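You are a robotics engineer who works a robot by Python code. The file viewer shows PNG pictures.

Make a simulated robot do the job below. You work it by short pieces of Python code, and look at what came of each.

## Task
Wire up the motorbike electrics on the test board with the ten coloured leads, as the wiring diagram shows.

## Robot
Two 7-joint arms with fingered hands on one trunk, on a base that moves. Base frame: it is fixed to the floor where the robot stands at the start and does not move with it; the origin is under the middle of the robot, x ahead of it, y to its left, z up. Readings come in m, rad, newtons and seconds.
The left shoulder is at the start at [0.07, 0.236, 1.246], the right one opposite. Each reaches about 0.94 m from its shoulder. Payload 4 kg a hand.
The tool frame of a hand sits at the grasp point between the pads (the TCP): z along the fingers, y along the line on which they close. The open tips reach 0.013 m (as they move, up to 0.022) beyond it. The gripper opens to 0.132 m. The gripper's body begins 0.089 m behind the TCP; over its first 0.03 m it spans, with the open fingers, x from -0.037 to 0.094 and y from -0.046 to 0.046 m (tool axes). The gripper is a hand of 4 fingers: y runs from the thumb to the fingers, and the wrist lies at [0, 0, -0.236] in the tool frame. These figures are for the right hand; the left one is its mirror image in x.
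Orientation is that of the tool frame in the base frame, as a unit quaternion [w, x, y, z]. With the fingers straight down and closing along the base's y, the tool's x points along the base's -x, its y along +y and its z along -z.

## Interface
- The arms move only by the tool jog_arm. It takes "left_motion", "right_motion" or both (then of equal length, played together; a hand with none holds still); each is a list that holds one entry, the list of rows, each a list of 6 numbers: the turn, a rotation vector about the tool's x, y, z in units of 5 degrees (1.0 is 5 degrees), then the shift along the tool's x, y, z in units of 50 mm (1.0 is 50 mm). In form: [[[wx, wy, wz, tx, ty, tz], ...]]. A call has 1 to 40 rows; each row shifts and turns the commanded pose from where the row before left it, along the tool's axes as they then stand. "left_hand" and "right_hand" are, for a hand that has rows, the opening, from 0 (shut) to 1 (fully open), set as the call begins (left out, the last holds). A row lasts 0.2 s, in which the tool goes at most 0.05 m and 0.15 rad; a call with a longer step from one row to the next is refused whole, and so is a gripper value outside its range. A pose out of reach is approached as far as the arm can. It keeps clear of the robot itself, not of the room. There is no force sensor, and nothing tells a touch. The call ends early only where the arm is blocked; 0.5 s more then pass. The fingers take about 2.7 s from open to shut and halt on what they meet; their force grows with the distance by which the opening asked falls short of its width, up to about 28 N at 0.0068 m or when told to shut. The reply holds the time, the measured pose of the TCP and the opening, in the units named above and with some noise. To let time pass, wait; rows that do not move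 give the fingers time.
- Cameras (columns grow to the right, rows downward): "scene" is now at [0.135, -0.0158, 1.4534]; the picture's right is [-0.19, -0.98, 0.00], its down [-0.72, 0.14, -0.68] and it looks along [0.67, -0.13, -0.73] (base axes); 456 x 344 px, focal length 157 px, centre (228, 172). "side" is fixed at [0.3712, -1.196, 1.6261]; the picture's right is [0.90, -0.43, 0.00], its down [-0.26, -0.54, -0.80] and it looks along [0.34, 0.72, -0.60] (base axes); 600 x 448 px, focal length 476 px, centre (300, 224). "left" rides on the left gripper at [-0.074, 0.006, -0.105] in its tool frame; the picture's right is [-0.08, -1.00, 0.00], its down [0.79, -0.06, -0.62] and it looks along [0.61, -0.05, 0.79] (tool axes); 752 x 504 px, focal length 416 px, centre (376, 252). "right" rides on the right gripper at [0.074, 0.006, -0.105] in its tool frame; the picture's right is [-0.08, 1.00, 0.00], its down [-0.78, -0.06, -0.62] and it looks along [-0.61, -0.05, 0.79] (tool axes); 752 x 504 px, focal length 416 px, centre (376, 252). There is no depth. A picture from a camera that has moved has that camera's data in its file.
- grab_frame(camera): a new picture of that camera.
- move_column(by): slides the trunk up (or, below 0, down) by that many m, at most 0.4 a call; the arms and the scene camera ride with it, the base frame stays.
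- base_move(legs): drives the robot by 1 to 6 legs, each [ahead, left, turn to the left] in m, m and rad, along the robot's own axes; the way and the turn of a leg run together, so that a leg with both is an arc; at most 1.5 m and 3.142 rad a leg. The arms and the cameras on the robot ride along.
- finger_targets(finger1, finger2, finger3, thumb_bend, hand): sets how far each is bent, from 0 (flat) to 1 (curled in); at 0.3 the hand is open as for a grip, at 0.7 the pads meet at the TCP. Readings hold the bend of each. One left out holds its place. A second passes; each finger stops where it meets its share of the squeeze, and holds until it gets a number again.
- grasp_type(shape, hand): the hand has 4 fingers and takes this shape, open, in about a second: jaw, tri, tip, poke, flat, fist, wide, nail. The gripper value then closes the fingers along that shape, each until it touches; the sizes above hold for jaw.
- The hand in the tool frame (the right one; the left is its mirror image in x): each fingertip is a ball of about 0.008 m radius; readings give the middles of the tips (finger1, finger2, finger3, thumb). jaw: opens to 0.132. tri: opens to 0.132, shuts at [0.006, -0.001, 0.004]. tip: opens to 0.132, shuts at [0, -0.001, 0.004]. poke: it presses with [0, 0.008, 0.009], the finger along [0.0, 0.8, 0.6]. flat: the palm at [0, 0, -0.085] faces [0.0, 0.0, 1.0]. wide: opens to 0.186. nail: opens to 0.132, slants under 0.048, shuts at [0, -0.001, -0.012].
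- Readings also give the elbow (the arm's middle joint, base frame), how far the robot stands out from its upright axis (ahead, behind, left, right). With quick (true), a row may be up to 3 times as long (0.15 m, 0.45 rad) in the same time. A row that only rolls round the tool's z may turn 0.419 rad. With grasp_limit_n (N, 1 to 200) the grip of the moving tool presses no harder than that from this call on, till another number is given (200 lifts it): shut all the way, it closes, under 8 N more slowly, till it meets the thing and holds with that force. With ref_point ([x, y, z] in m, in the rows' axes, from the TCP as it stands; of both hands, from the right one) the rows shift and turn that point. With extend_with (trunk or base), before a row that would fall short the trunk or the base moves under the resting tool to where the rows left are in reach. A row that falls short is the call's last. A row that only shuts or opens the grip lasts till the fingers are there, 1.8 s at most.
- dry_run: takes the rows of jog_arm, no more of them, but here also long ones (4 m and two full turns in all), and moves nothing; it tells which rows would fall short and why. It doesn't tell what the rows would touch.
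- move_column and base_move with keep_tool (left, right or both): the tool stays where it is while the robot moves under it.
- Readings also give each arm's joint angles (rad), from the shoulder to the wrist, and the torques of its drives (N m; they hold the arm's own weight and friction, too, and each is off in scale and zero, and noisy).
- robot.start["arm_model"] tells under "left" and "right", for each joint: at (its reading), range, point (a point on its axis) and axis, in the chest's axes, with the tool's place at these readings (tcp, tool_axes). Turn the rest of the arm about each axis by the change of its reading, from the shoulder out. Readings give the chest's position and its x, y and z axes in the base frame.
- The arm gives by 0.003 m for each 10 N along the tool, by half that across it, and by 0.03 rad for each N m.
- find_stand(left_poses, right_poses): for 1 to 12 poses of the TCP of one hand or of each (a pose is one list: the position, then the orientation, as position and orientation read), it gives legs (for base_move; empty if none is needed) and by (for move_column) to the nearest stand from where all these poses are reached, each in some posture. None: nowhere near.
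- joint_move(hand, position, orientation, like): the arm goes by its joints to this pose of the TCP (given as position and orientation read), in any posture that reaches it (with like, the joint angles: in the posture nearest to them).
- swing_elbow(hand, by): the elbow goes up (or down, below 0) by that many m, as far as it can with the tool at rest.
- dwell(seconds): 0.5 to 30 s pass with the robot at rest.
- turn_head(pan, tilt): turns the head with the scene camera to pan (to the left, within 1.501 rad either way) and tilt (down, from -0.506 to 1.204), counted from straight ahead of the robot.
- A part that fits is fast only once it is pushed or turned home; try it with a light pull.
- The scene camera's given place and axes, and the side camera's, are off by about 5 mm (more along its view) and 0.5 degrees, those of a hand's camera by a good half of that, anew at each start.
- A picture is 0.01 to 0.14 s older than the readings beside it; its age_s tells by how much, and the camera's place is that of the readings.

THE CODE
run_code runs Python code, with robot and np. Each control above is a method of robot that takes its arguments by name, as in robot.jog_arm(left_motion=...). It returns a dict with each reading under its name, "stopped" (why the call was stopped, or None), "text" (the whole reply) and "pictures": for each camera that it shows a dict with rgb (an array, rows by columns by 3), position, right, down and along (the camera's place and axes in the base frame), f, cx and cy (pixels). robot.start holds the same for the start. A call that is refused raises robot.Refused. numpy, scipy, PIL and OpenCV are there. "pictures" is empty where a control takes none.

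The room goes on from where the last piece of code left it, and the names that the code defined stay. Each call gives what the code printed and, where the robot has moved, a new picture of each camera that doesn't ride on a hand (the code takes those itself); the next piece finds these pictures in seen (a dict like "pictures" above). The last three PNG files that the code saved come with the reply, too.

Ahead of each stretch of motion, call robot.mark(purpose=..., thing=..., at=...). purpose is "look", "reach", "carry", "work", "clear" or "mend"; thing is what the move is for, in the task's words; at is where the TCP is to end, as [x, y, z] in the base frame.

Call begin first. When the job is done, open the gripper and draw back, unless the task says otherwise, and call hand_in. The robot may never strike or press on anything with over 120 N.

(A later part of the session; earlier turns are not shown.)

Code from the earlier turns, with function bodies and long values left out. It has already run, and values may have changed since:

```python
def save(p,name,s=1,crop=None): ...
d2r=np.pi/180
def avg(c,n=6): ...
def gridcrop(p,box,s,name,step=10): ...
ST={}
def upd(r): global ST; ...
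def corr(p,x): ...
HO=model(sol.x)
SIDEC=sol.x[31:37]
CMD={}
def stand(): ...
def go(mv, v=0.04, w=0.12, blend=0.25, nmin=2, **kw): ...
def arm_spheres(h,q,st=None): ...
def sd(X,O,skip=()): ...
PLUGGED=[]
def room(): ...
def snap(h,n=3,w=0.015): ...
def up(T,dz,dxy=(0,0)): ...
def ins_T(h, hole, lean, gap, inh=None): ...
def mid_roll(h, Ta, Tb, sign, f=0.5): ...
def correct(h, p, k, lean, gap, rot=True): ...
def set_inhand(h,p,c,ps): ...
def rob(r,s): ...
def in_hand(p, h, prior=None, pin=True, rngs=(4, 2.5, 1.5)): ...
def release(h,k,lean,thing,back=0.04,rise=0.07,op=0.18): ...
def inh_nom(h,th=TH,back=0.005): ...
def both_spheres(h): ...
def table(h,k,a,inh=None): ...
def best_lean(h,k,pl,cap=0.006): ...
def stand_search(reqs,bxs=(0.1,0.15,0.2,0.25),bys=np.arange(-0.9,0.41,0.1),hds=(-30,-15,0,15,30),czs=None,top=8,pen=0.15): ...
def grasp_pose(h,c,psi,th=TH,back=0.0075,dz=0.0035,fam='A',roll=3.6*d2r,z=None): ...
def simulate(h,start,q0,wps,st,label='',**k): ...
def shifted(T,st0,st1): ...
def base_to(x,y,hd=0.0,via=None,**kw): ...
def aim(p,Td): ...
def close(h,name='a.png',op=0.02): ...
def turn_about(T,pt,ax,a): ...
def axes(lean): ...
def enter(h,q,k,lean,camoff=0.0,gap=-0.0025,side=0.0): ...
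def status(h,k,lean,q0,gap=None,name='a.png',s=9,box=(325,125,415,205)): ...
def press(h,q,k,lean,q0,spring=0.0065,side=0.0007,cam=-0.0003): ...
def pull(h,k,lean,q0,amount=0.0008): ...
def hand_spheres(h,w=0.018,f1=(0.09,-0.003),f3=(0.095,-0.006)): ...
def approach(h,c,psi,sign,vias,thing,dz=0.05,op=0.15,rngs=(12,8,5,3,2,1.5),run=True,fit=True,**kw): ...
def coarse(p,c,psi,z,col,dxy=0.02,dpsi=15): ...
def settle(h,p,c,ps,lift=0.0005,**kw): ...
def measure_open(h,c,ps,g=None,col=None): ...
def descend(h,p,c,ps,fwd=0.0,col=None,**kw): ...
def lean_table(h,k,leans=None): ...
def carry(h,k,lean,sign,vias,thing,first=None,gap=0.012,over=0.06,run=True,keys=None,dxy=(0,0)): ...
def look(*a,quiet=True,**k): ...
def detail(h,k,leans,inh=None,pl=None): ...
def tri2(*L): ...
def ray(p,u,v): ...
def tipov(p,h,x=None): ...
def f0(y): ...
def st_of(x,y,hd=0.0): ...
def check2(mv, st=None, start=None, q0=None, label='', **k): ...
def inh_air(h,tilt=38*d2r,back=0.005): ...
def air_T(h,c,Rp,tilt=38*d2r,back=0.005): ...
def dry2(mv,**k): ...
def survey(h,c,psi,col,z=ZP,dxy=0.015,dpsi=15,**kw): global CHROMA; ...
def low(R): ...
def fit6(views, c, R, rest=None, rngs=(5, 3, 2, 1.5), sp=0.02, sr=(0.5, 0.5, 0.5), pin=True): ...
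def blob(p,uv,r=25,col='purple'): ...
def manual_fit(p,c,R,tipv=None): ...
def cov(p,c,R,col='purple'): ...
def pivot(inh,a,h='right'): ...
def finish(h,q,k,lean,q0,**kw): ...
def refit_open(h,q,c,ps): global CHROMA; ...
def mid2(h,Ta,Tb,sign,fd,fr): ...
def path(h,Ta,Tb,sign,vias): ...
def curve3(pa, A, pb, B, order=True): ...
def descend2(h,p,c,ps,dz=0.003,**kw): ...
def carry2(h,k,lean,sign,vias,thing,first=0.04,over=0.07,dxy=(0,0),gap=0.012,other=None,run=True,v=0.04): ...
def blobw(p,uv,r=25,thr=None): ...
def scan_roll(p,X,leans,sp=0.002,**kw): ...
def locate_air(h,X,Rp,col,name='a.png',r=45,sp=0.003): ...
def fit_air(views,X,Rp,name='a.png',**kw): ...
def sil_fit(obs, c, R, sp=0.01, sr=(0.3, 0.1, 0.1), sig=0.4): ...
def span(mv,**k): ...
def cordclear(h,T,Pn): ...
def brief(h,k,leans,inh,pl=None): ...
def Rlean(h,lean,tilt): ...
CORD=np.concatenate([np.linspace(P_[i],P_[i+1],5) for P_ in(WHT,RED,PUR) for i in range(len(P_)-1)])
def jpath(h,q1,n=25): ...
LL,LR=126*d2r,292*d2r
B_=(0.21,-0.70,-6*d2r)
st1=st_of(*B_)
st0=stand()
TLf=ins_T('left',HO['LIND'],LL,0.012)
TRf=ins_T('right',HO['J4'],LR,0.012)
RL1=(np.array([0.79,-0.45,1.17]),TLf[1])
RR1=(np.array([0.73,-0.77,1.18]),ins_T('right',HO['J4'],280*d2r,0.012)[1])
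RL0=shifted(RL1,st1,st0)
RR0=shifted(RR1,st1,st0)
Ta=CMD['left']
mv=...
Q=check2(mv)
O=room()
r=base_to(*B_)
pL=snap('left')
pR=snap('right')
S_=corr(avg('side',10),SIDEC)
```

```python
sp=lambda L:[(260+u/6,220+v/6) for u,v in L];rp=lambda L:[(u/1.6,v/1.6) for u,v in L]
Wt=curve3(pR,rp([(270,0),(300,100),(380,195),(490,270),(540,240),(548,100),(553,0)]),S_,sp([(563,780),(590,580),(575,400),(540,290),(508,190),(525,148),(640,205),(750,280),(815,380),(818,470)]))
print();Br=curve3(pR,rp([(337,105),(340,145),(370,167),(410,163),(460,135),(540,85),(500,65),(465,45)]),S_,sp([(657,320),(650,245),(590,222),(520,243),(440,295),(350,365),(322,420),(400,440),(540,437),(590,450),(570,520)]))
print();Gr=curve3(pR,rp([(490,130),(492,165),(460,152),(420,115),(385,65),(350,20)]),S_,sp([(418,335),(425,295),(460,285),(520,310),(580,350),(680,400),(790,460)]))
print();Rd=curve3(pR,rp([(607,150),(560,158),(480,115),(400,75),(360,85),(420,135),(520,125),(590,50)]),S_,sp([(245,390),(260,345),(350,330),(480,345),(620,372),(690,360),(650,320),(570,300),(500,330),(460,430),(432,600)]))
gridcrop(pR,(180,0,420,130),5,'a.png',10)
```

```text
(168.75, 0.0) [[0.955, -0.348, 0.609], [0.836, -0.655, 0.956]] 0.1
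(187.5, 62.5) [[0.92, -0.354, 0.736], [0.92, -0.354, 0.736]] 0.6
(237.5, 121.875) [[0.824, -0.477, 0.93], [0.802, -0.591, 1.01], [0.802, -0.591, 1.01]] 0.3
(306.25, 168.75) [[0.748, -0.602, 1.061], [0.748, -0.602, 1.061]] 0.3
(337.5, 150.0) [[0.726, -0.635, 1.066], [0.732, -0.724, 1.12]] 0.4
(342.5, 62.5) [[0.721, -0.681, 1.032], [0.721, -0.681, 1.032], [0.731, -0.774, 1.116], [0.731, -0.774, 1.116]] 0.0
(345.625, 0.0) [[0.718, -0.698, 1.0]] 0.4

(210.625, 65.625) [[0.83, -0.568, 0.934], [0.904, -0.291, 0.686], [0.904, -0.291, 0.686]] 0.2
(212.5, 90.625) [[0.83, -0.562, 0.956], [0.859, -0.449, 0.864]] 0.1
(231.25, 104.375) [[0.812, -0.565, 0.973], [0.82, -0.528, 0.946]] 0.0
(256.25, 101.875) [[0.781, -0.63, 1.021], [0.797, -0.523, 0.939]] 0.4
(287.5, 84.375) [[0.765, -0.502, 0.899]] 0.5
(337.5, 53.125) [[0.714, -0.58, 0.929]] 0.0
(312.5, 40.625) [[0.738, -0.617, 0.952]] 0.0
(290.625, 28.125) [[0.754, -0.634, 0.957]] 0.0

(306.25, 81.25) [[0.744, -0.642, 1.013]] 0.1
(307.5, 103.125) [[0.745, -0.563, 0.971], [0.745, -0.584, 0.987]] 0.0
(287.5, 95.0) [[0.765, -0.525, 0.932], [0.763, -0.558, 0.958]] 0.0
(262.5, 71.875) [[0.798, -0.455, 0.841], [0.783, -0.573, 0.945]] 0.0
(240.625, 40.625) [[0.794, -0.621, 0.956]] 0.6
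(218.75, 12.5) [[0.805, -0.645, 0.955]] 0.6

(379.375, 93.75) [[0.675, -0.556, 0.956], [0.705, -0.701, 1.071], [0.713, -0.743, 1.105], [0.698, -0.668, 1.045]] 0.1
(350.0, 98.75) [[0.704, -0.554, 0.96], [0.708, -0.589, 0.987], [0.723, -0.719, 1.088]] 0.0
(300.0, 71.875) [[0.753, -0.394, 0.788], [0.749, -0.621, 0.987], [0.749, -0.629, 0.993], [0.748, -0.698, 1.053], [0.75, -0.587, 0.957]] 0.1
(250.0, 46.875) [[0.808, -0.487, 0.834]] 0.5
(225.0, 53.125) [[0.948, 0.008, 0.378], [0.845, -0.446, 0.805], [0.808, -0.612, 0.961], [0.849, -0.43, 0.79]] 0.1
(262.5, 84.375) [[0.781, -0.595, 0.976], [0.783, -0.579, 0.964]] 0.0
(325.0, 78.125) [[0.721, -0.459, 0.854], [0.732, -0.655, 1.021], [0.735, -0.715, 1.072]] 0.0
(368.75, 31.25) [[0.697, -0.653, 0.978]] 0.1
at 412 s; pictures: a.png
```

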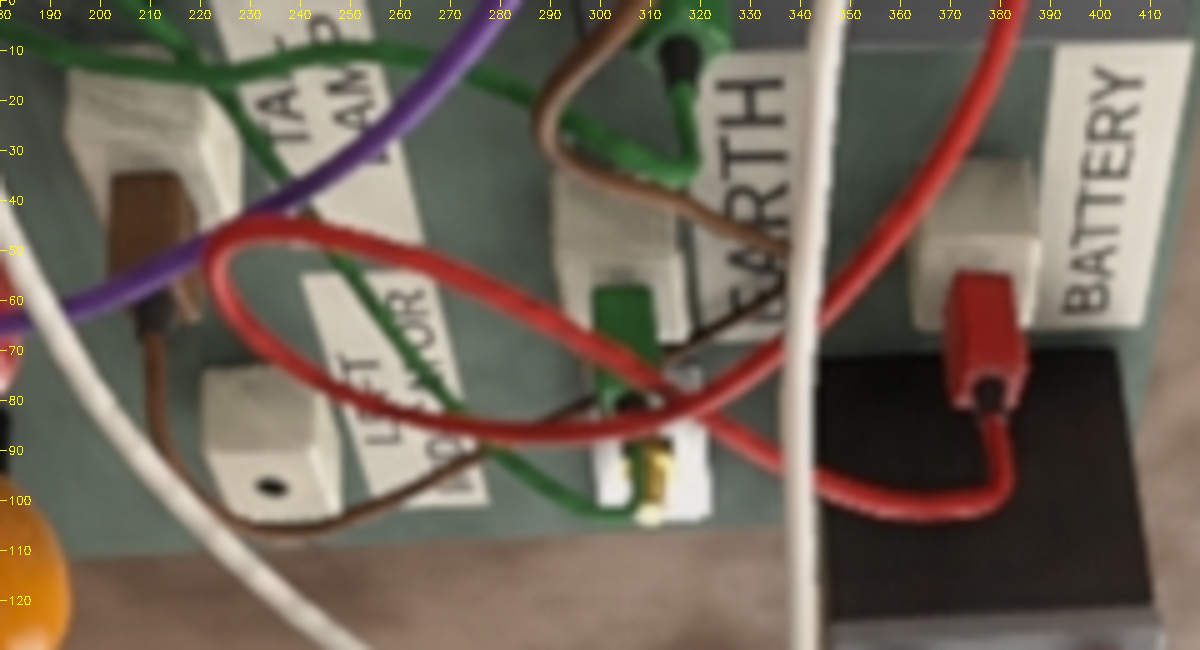

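```python
TL1=ins_T('left',HO['LIND'],LL,0.035);TR1=ins_T('right',HO['J4'],LR,0.02)
mv={'left':[up(TL1,0.08,(-0.005,0.012)),TL1],'right':[up(TR1,0.08,(0,-0.012)),TR1]}
check2(mv);span(mv)
if dry2(mv):
    go(mv,v=0.03)
    BL=look('left','LIND',srch=0.008,name='a.png');BR=look('right','J4',srch=0.008,name='b.png')
```

```text
left 7 rows err 0.0000 margin 0.50 room 0.019 battery @5 end 0.016 battery q [ 1.24  1.18 -1.64  1.74 -0.57  0.11 -0.41]
 right 7 rows err 0.0000 margin 0.38 room 0.033 rJ9 @5 end 0.024 rJ3 q [ 1.53  0.25 -2.02  1.2  -0.85  0.68 -0.99]
   arm-arm 0.167 @6 end 0.167
  span now 0.330 max 0.324 end 0.261
7 rows: every row is in reach
left 9 rows; err mm [ 2.1 -2.1  0.1] deg [-0.2  -0.15 -0.07] q [1.227, 1.189, -1.628, 1.747, -0.569, 0.099, -0.419]
right 9 rows; err mm [ 0.6  1.4 -1.1] deg [ 0.05 -0.02 -0.04] q [1.475, 0.265, -1.901, 1.178, -0.974, 0.613, -1.068]
  holes
['LIND']
  pnp [-0.  -0.2 -0.1  0.1 -0.  -0. ] max res 0.0 hand moved by [-0.1  0.1 -0.2]
  plug [-0.2  1.  -0.  -3.2  0.  -0.1] 0.33 tip-hole [ 1.6 -2.1 34.5] toward cam -2.6 side -0.1 tilt [-0.4 -0.5]
  holes
['J4', 'J8', 'J10']
  pnp [ 0.2  0.1 -0.5  0.7  2.8  0.4] max res 0.07 hand moved by [-0.3 -0.6  0.2]
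  plug [-0.4  0.1  0.   0.6 -0.   0.4] 0.22 tip-hole [ 0.6  0.8 19.6] toward cam -0.5 side 0.8 tilt [0.3 0. ]
at 415 s; pictures: scene, side, a.png, b.png
```

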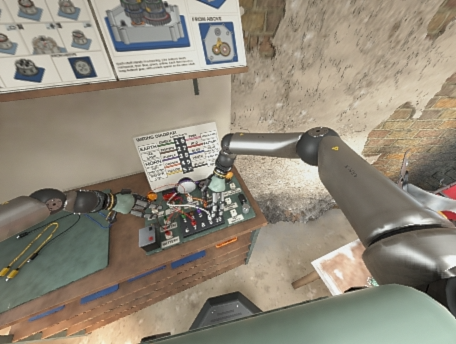

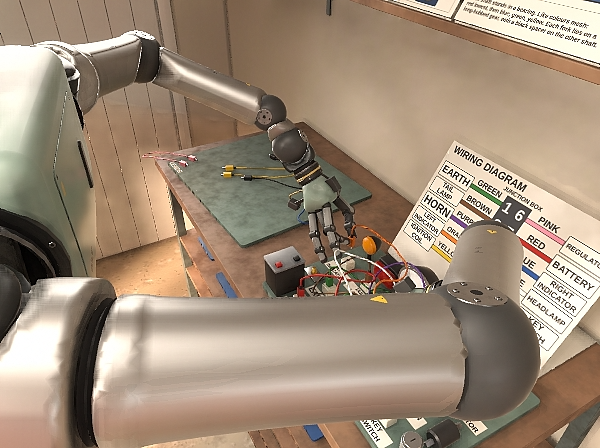

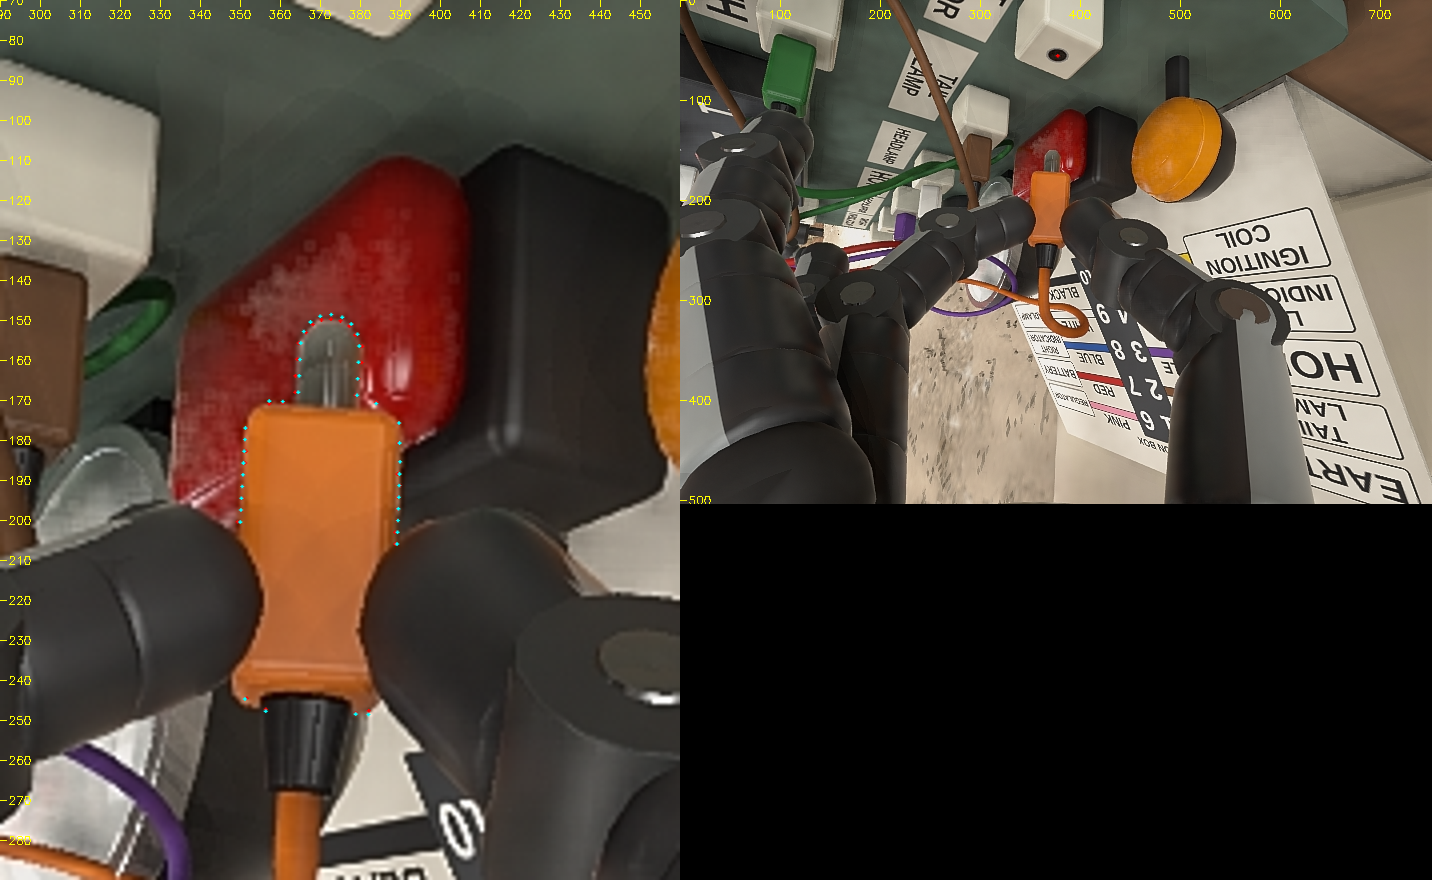

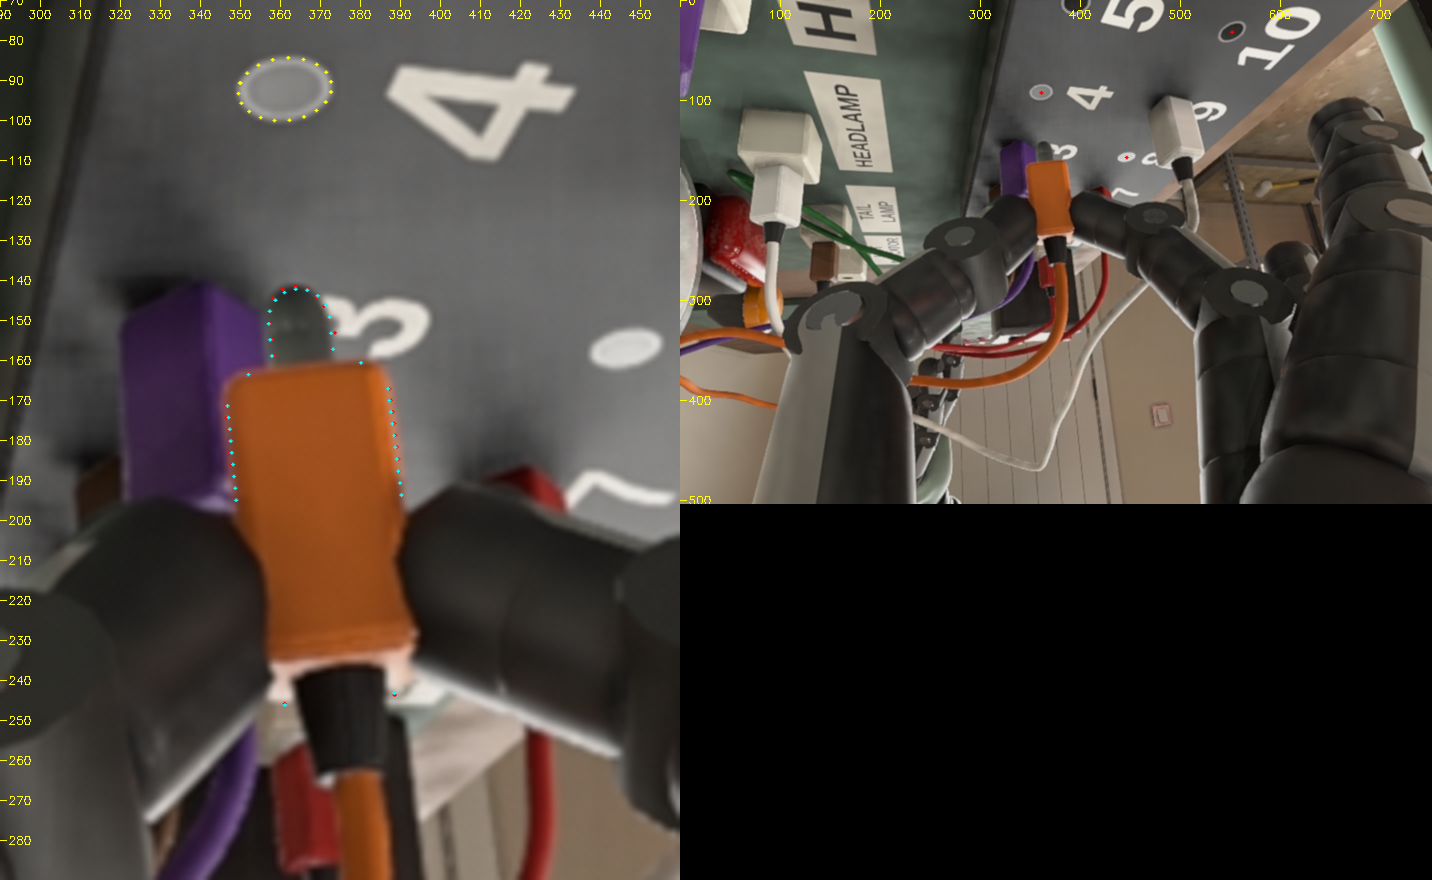

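```python
TL2=correct('left',BL,'LIND',LL,0.008)
go({'left':[TL2]},v=0.012)
BL=look('left','LIND',srch=0.005,name='a.png');print(ST['left_bend'],ST['left_joint torques'])
```

```text
left 4 rows; err mm [ 2.2 -2.4  0.6] deg [-0.03  0.19 -0.05] q [1.182, 1.162, -1.644, 1.705, -0.527, 0.093, -0.459]
  holes
['LIND']
  pnp [-0.6 -1.  -0.3  0.6 -0.3 -0.1] max res 0.0 hand moved by [-0.8  0.  -1. ]
  plug [-0.8  0.9 -0.  -1.7  0.  -0.3] 0.42 tip-hole [-0.5 -0.1  8.1] toward cam 0.2 side 0.4 tilt [-0.2  0.3]
[0.27, 0.68, 0.27, 0.67] [12.87, 5.75, 7.84, 1.84, 1.3, 0.51, -0.15]
at 416 s; pictures: scene, side, a.png
```

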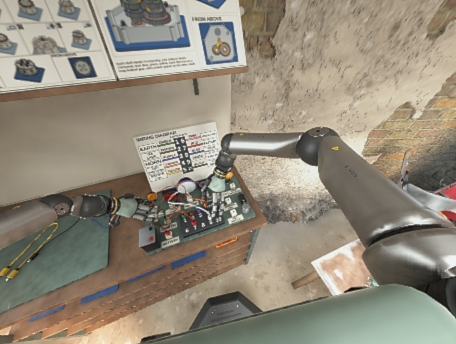

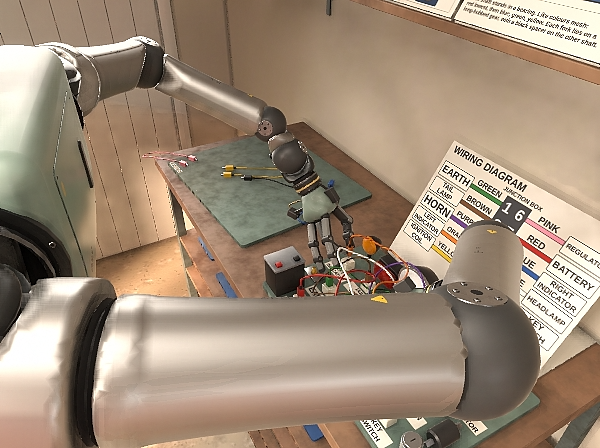

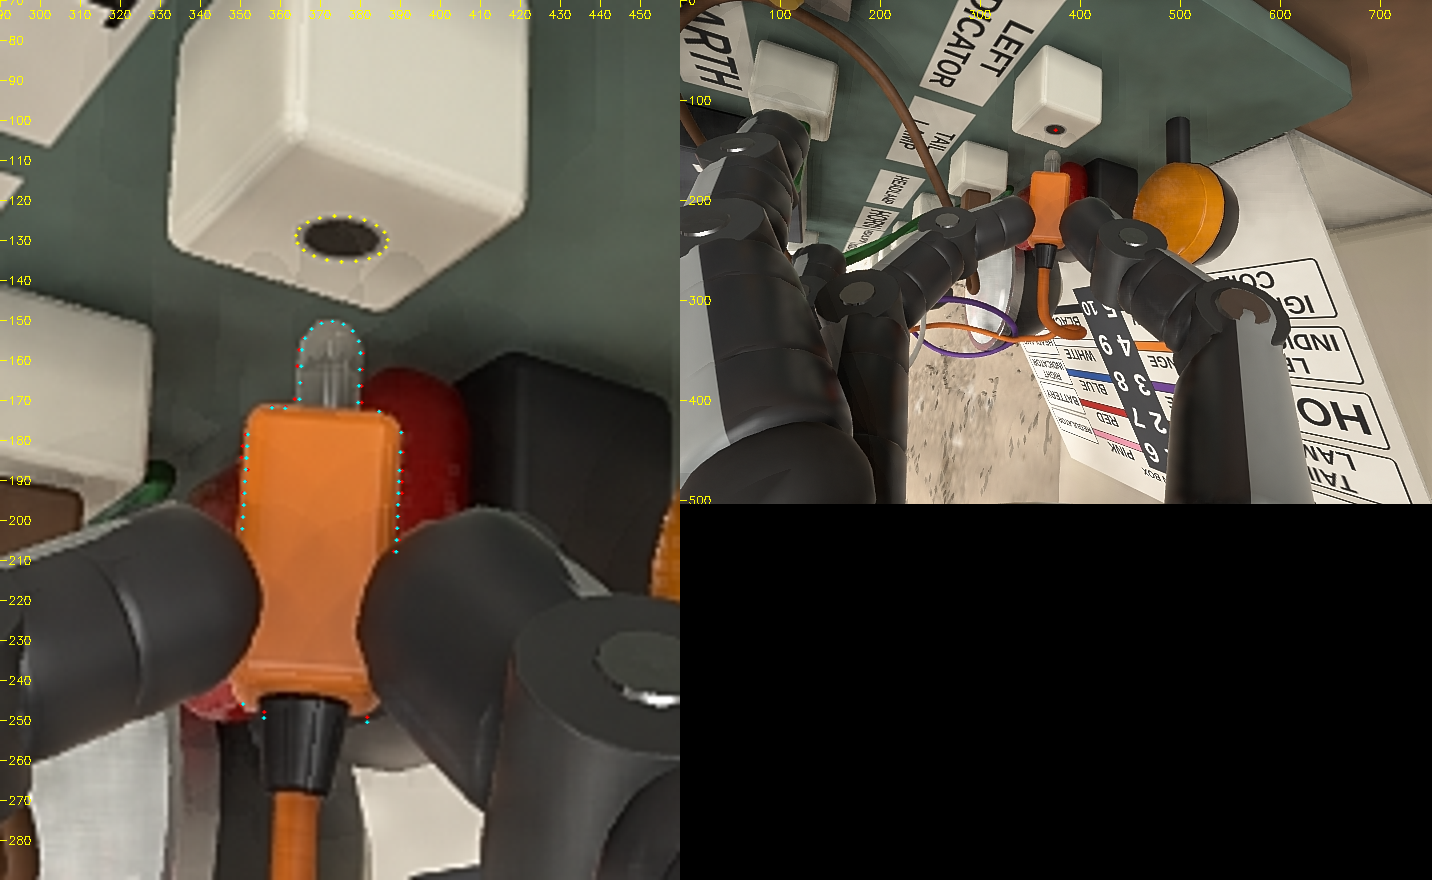

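```python
robot.mark(purpose='work',thing='orange plug into the left indicator socket',at=[float(x) for x in ins_T('left',HO['LIND'],LL,-0.01)[0]])
B2=enter('left',BL,'LIND',LL,camoff=0.0003,gap=-0.003);print(ST['left_bend'])
```

```text
left 2 rows; err mm [ 1.3 -2.2  1.4] deg [0.09 0.08 0.01] q [1.152, 1.157, -1.644, 1.698, -0.487, 0.075, -0.456]
  holes []
  plug [-0.8  0.9  0.   0.2  0.   1.2] z -1.0 cam 0.4 side 0.5 tilt side 1.2 spring z 2.0 tau [12.35, 5.68, 6.46, 1.06, 0.97, 0.33, -0.15]
[0.27, 0.68, 0.27, 0.67]
at 417 s; pictures: scene, side, a.png
```

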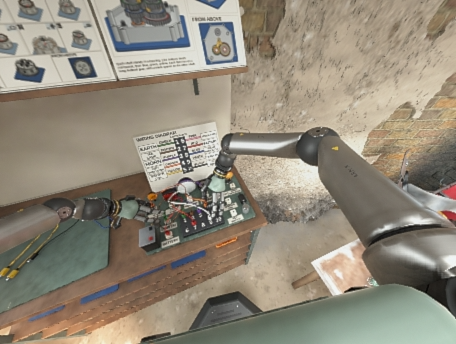

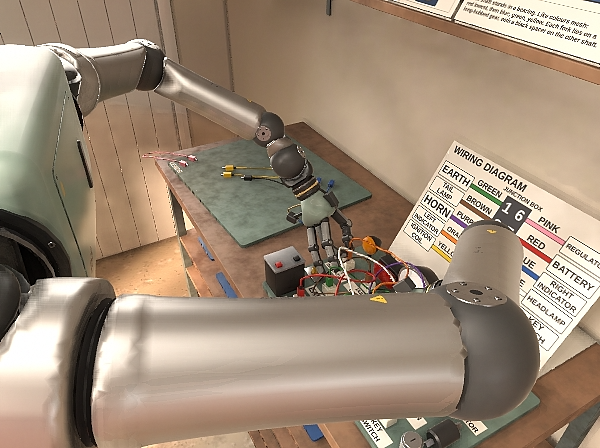

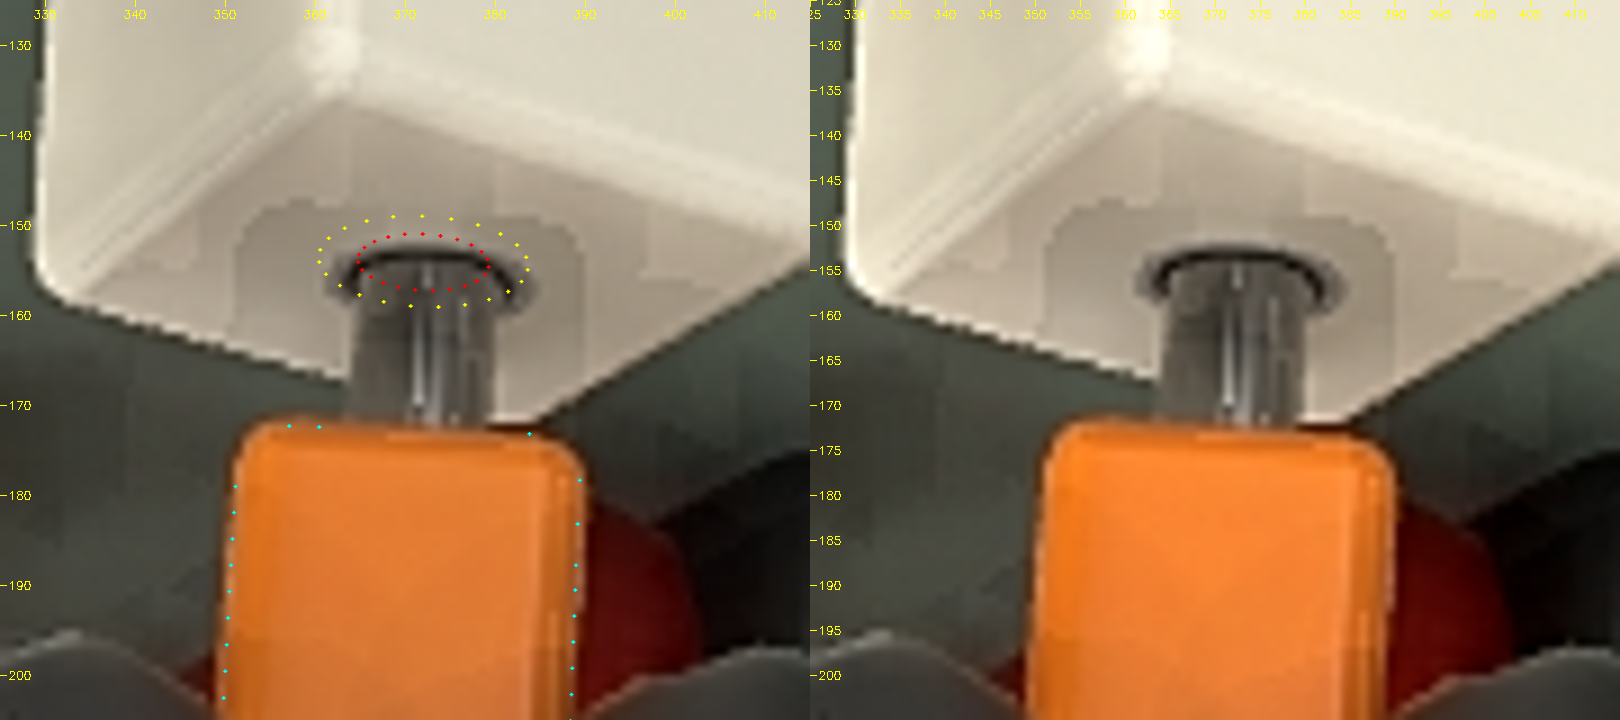

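```python
B2['dv'][2]=-2.0
B3=finish('left',B2,'LIND',LL,BL,side=0.0003,spring=0.008,cam=0);print(ST['left_bend'])
```

```text
left 7 rows; err mm [ 0.9 -2.3  6.7] deg [-0.3  -0.17 -0.11] q [1.131, 1.143, -1.648, 1.67, -0.464, 0.086, -0.469]
  holes []
  plug [-0.1  2.4 -0.  -1.   0.  -2.9] z -11.5 cam 0.4 side 0.2 tilt side -2.8 spring z 7.4 tau [8.16, 4.89, 3.24, -0.18, -0.25, -0.48, -0.14]
left 4 rows; err mm [ 1.2 -2.  -1.2] deg [ 0.04  0.22 -0.04] q [1.138, 1.148, -1.642, 1.684, -0.48, 0.077, -0.463]
  holes []
  plug [-0.9  1.9 -0.  -2.8 -0.  -2.2] z -9.0 cam 0.7 side -0.4 tilt side -1.9 spring z -0.7 tau [14.66, 5.28, 8.68, 3.22, 1.91, 0.45, -0.14]
[0.28, 0.68, 0.27, 0.67]
at 420 s; pictures: scene, side, a.png
```

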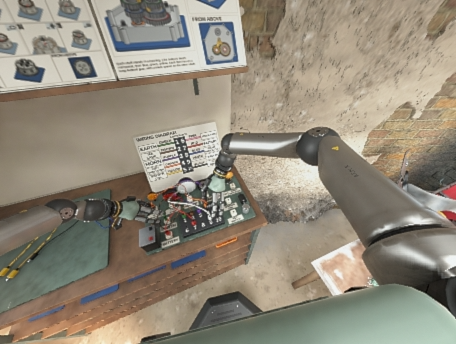

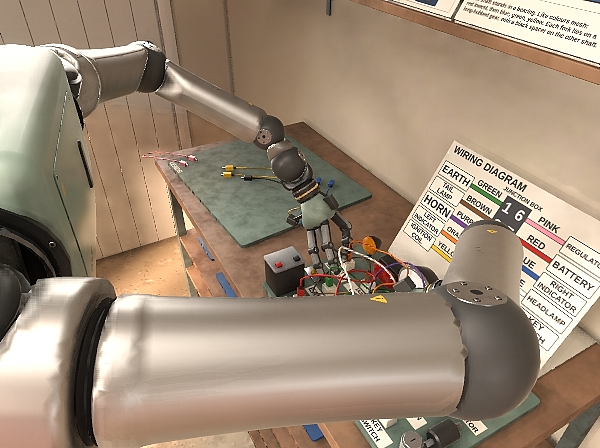

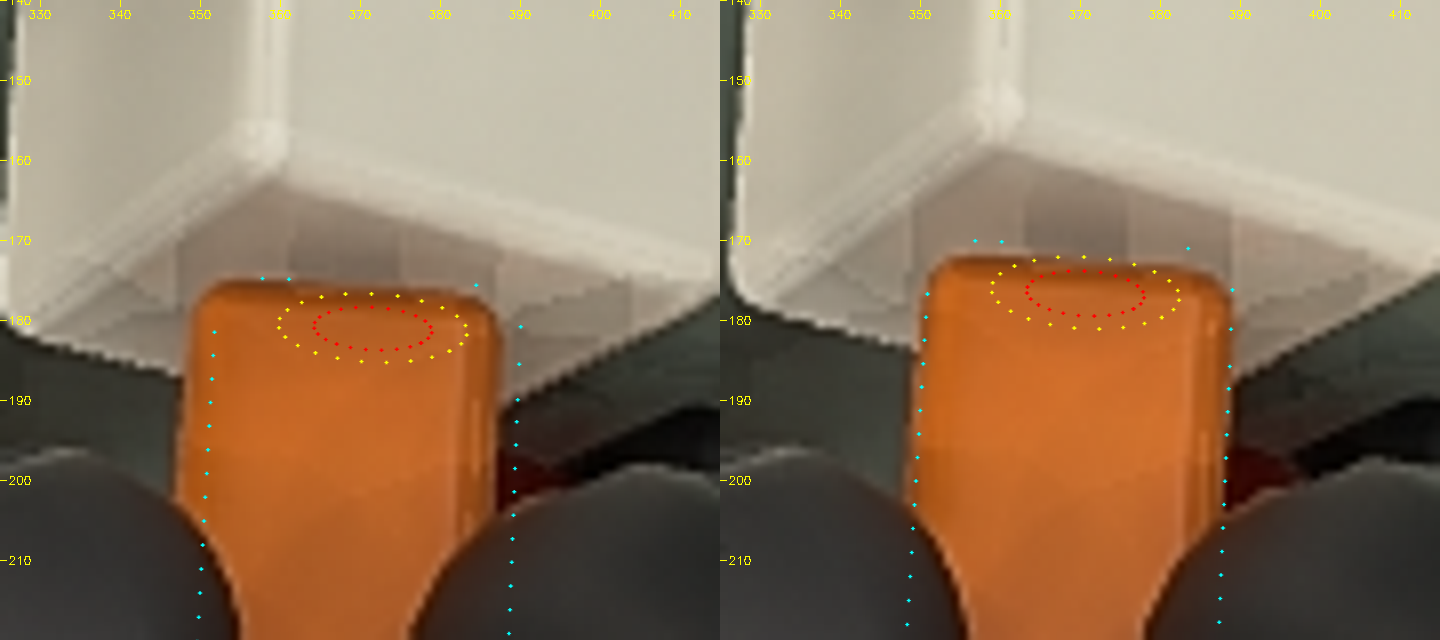

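```python
PLUGGED.append('LIND')
BR=look('right','J4',srch=0.005,name='b.png')
robot.mark(purpose='work',thing='orange plug into hole 4 of the junction box',at=[float(x) for x in ins_T('right',HO['J4'],LR,-0.01)[0]])
B2=enter('right',BR,'J4',LR,camoff=0.0003,gap=-0.003);print(ST['right_bend'])
```

```text
holes
['J4', 'J8', 'J10']
  pnp [-0.1 -0.   0.8  0.8  2.7 -0.1] max res 0.07 hand moved by [-0.5  0.6 -0.3]
  plug [-0.4  0.2  0.   0.5 -0.   0.5] 0.22 tip-hole [ 0.7  0.9 20.1] toward cam -0.6 side 1.0 tilt [0.4 0.1]
right 6 rows; err mm [-0.1  1.  -0.5] deg [ 0.06 -0.24  0.28] q [1.443, 0.237, -1.929, 1.121, -0.953, 0.625, -1.103]
  holes ['J5', 'J6', 'J10']   pnp [-0.3  0.7 -0.4  1.   1.5 -1.1] max res 0.02 hand moved by [ 0.3 -0.1  0.7]
  plug [-0.7  0.3 -0.   0.1 -0.  -1.4] z -2.1 cam 0.1 side -0.4 tilt side -1.5 spring z 0.6 tau [22.14, -0.34, 6.47, -1.28, 0.24, 0.01, 0.04]
[0.25, 0.68, 0.27, 0.67]
at 422 s; pictures: scene, side, b.png, a.png
```

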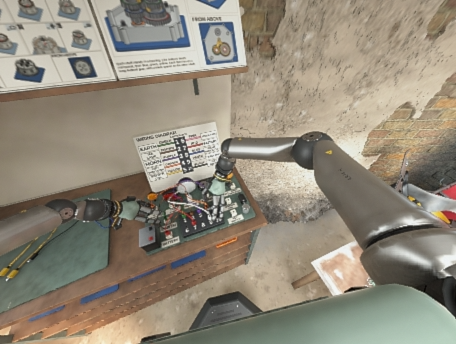

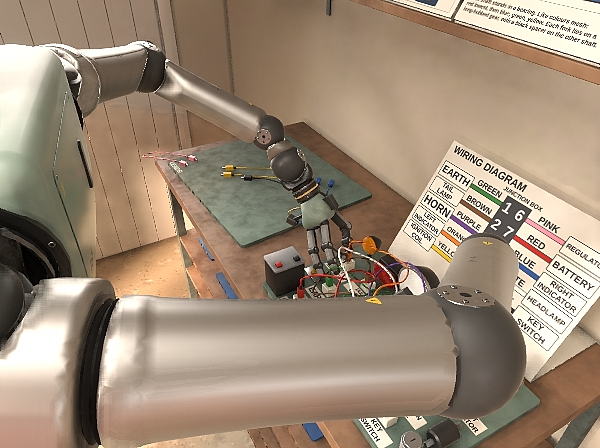

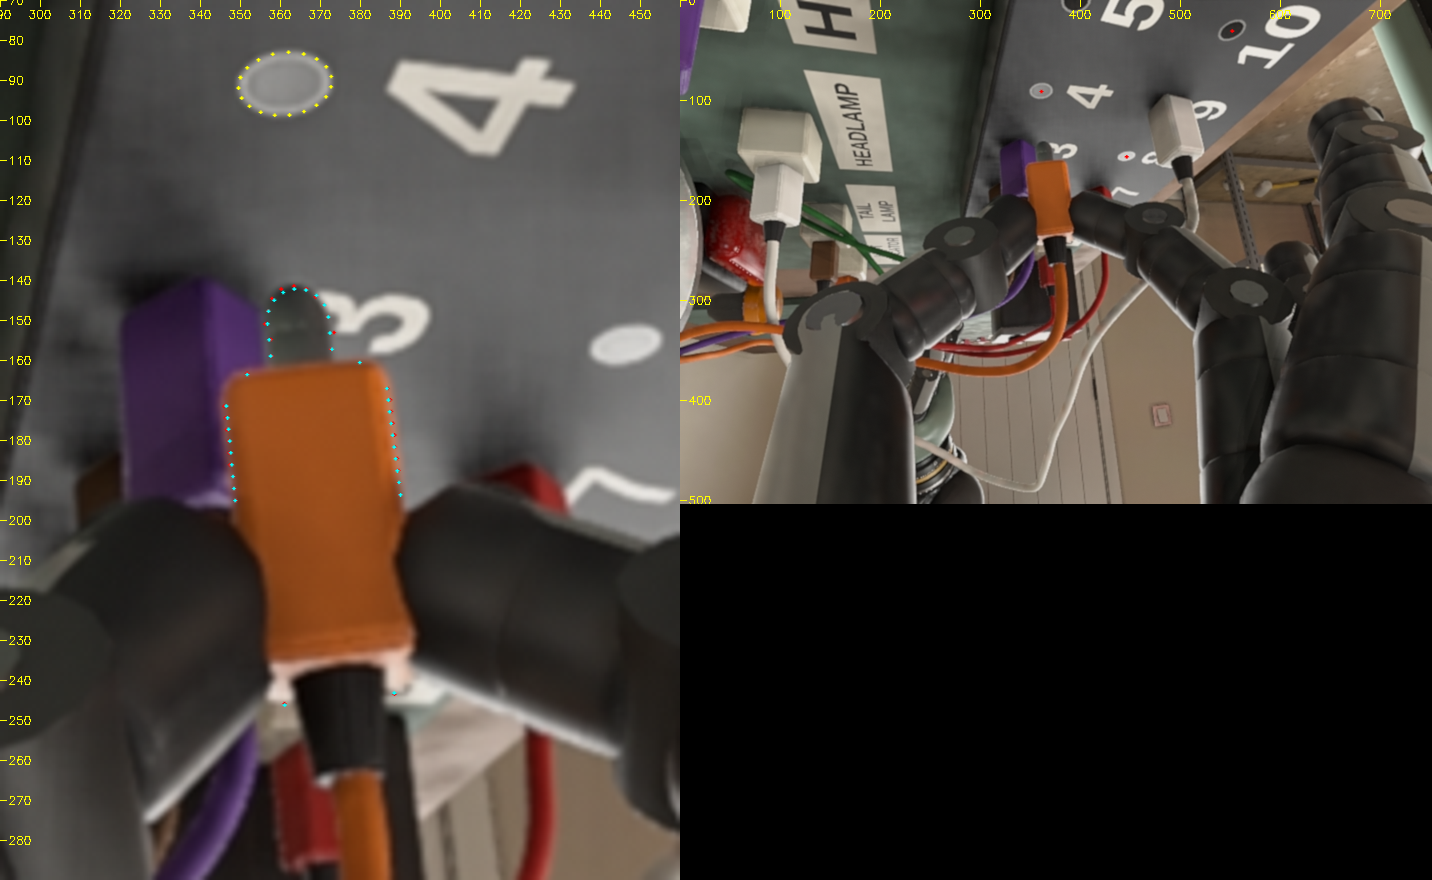

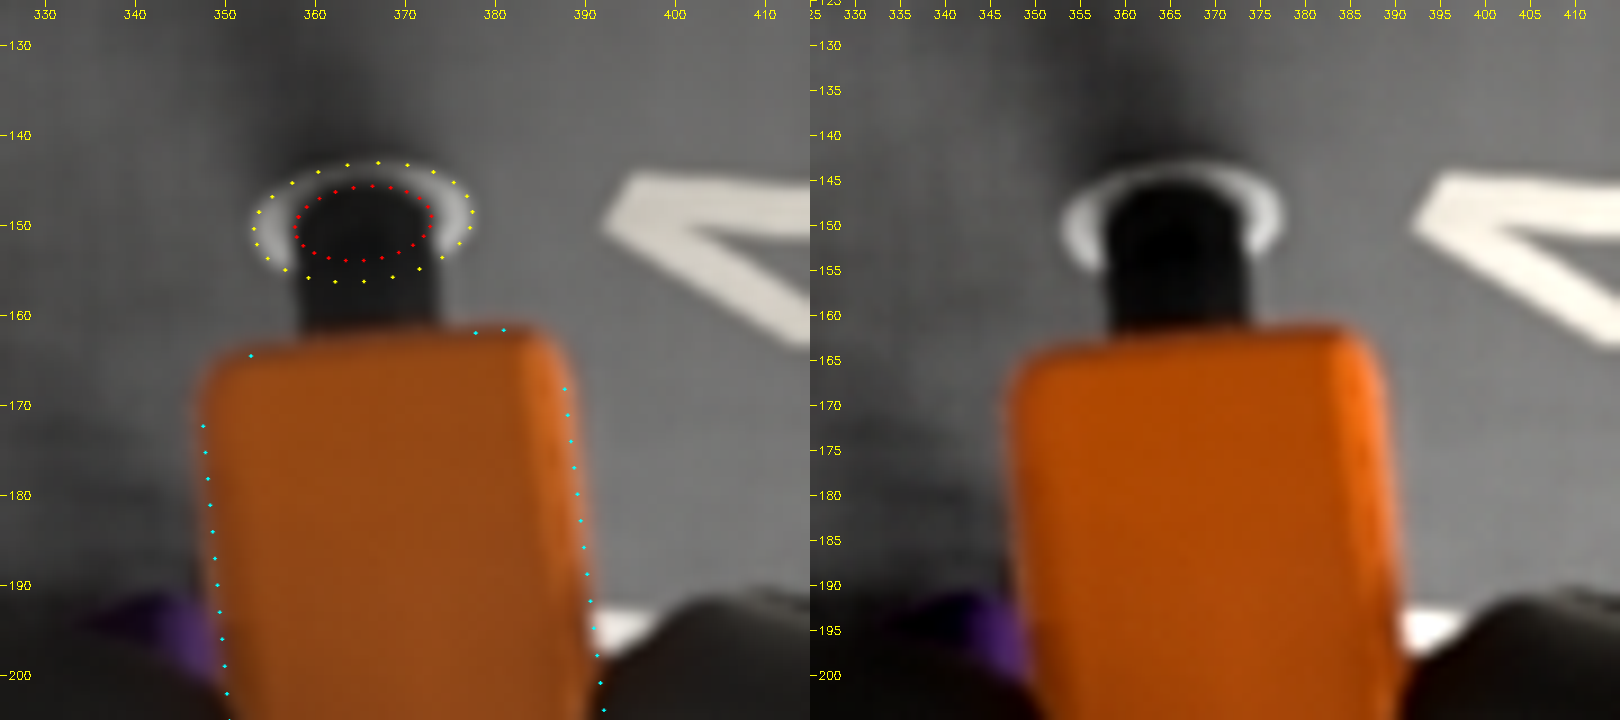

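```python
B3=finish('right',B2,'J4',LR,BR,side=0.0003,spring=0.007,cam=0);print(ST['right_bend'])
```

```text
right 7 rows; err mm [0.7 2.  7.4] deg [0.17 0.12 0.3 ] q [1.429, 0.215, -1.948, 1.072, -0.948, 0.649, -1.121]
  holes ['J5', 'J6', 'J10']   pnp [ 0.3 -0.5 -0.6  1.2  1.8  0.9] max res 0.02 hand moved by [-0.2 -0.9 -0.4]
  plug [-1.7 -0.3 -0.   0.2 -0.  -0.2] z -10.0 cam 0.1 side -0.3 tilt side -0.8 spring z 7.2 tau [17.0, 0.74, 2.16, -2.53, 0.02, -2.19, -0.01]
right 4 rows; err mm [ 0.1  0.2 -1.9] deg [-0.22 -0.01  0.22] q [1.433, 0.223, -1.941, 1.094, -0.953, 0.634, -1.11]
  holes ['J5', 'J6', 'J10']   pnp [-0.4  0.7  0.1  1.3  1.9  0.2] max res 0.02 hand moved by [0.2 0.3 0.5]
  plug [-0.6  0.3  0.   0.3 -0.   0.1] z -9.7 cam 0.5 side -0.1 tilt side -0.5 spring z -1.0 tau [23.36, 0.47, 7.94, -1.01, 0.33, 0.26, 0.02]
[0.25, 0.69, 0.27, 0.67]
at 424 s; pictures: scene, side, a.png
```

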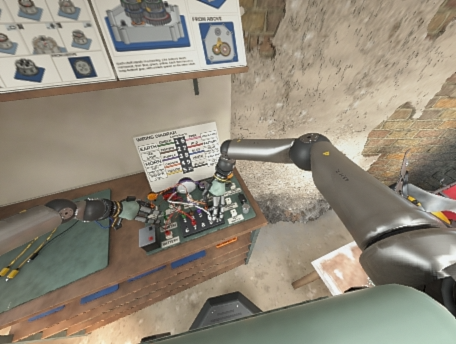

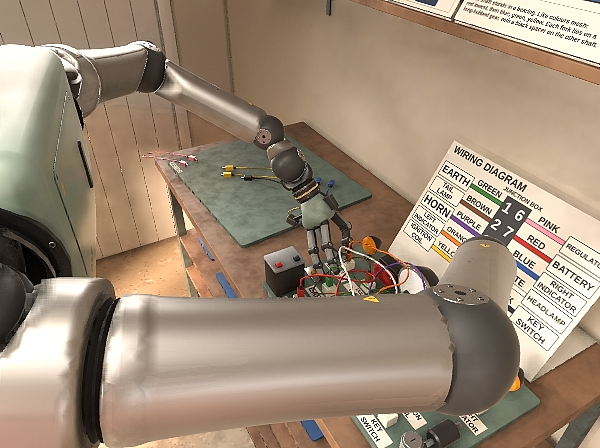

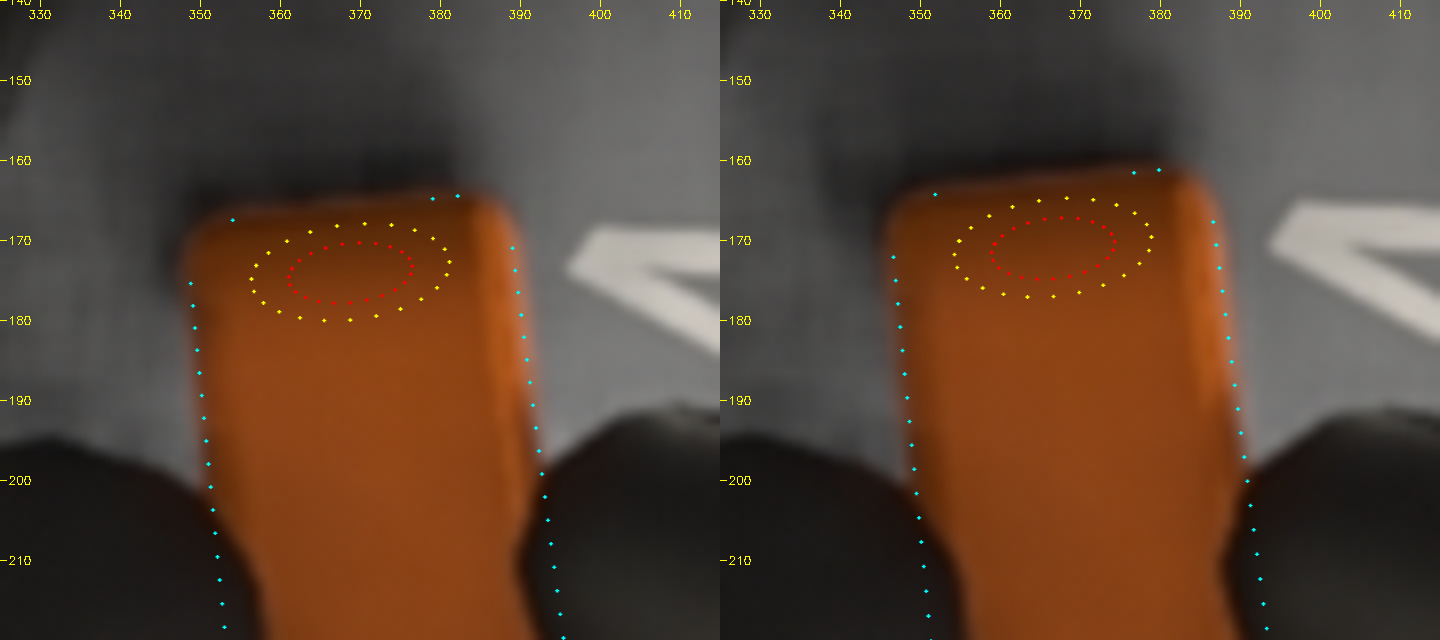

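```python
PLUGGED.append('J4') if 'J4' not in PLUGGED else None
IL=inh_nom('left');IR=inh_nom('right');AL=inh_air('left',35*d2r,0.0055);AR=inh_air('right',35*d2r,0.0055)
allp=list(HO)
for nm,inh in(('nom',IL),('air',AL)):
    print(nm);detail('left','J8',range(100,190,10),inh,allp)
detail('left','J6',range(120,190,10),IL,allp)
detail('right','J8',range(220,290,10),AR,allp)
detail('right','REG',range(180,250,10),AR,allp)
detail('right','RIND',range(170,250,10),AR,allp)
```

```text
nom
l J8 100 (np.float64(0.0072), 'jbox') {'J2': 0, 'J7': -2} later: {}
l J8 110 (np.float64(0.0072), 'jbox') {'J7': 1} later: {}
l J8 120 (np.float64(0.0072), 'jbox') {} later: {}
l J8 130 (np.float64(0.0072), 'jbox') {'J7': 0} later: {}
l J8 140 (np.float64(0.0072), 'jbox') {'J7': -4} later: {}
l J8 150 (np.float64(0.0072), 'jbox') {'J7': -7} later: {}
l J8 160 (np.float64(0.0072), 'jbox') {'J7': -9} later: {}
l J8 170 (np.float64(-0.0012), 'jbox') {'J7': -8, 'J9': 2, 'J10': 0} later: {}
l J8 180 (np.float64(-0.002), 'jbox') {'J7': -7, 'J9': -1, 'J10': -2} later: {}
air
l J8 100 (np.float64(0.0086), 'jbox') {'J7': 0} later: {}
l J8 110 (np.float64(0.0086), 'jbox') {'J7': 3} later: {}
l J8 120 (np.float64(0.0086), 'jbox') {} later: {}
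l J8 130 (np.float64(0.0086), 'jbox') {'J7': 2} later: {}
l J8 140 (np.float64(0.0086), 'jbox') {'J7': 0} later: {}
l J8 150 (np.float64(0.0086), 'jbox') {'J7': -5} later: {}
l J8 160 (np.float64(0.0012), 'jbox') {'J7': -7, 'J9': 1, 'J10': 1} later: {}
l J8 170 (np.float64(-0.004), 'jbox') {'J7': -7, 'J9': -2, 'J10': -4} later: {}
l J8 180 (np.float64(-0.004), 'jbox') {'J7': -6, 'J9': -6, 'J10': 0} later: {}
l J6 120 (np.float64(-0.0102), 'battery') {} later: {}
l J6 130 (np.float64(0.0072), 'jbox') {} later: {}
l J6 140 (np.float64(0.0072), 'jbox') {} later: {}
l J6 150 (np.float64(0.0072), 'jbox') {} later: {}
l J6 160 (np.float64(0.0072), 'jbox') {} later: {}
l J6 170 (np.float64(-0.0012), 'jbox') {'J7': 2, 'J8': 0} later: {}
l J6 180 (np.float64(-0.002), 'jbox') {'J7': -1, 'J8': -2} later: {}
r J8 220 (np.float64(0.0086), 'jbox') {'J9': -3} later: {}
r J8 230 (np.float64(0.0086), 'jbox') {'J9': 0} later: {}
r J8 240 (np.float64(0.0086), 'jbox') {} later: {}
r J8 250 (np.float64(0.0086), 'jbox') {} later: {}
r J8 260 (np.float64(0.0086), 'jbox') {'J9': 2} later: {}
r J8 270 (np.float64(0.0086), 'jbox') {'J9': -1} later: {}
r J8 280 (np.float64(0.0086), 'jbox') {'J3': 3, 'J9': -1} later: {}
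r REG 180 (np.float64(-0.0033), 'sHORN') {'HORN': 0} later: {}
r REG 190 (np.float64(0.0083), 'sHORN') {'HORN': -4} later: {}
r REG 200 (np.float64(0.018), 'board') {'HORN': -3} later: {}
r REG 210 (np.float64(0.0107), 'jbox') {} later: {}
r REG 220 (np.float64(0.0075), 'jbox') {'J5': -1} later: {}
r REG 230 (np.float64(0.0022), 'jbox') {'J5': -6} later: {}
r REG 240 (np.float64(0.0022), 'jbox') {} later: {}
r RIND 170 (np.float64(-0.004), 'sREG') {'REG': -9} later: {}
r RIND 180 (np.float64(-0.0033), 'sREG') {'REG': 0} later: {}
r RIND 190 (np.float64(0.0083), 'sREG') {'REG': -4} later: {}
r RIND 200 (np.float64(0.0175), 'sCOIL') {'REG': -3} later: {}
r RIND 210 (np.float64(0.0078), 'sCOIL') {'COIL': -4} later: {}
r RIND 220 (np.float64(-0.0012), 'sCOIL') {'COIL': -10} later: {}
r RIND 230 (np.float64(-0.003), 'sCOIL') {'COIL': -3} later: {}
r RIND 240 (np.float64(-0.0053), 'coil') {'COIL': 2} later: {}
at 424 s; pictures: none, as the robot has not moved
```

```python
def release2(spec,thing,op=0.18,v=0.025):
    mv={}
    for hh,(lean,back,rise) in spec.items():
        hv=np.array([np.cos(lean),np.sin(lean),0]);T=CMD[hh];mv[hh]=[(T[0]+0.012*hv+[0,0,0.016],T[1]),(T[0]+back*hv+[0,0,rise],T[1])]
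    check2(mv);robot.mark(purpose='clear',thing=thing,at=[float(x) for x in list(mv.values())[0][-1][0]])
    upd(robot.jog_arm(**{hh+'_motion':[[[0.]*6]] for hh in spec},**{hh+'_hand':op for hh in spec}))
    return go(mv,v=v)
release2({'left':(LL,0.055,0.075),'right':(LR,0.055,0.075)},'orange lead')
pL=snap('left');pR=snap('right');save(pL,'a.png',1.6);save(pR,'b.png',1.6)
```

```text
Traceback (most recent call last):
  File "code216", line 5, in release2
    check2(mv);robot.mark(purpose='clear',thing=thing,at=[float(x) for x in list(mv.values())[0][-1][0]])
    ~~~~~~^^^^
  File "code97", line 8, in check2
    n=max(len(plan(start[h],wp,**k)) for h,wp in mv.items());O=room();Q={}
                                                               ~~~~^^
  File "code21", line 18, in room
    O=obstacles(PLUGGED);O['shelf']=bbox(225,400,-600,1000,470,900);O['mat']=bbox(-85,320,320,820,-40,-22);return O
  File "code19", line 18, in obstacles
    x,y=p[:2]*1000
        ~^^^^
TypeError: 'float' object is not subscriptable
at 424 s; pictures: none, as the robot has not moved
```

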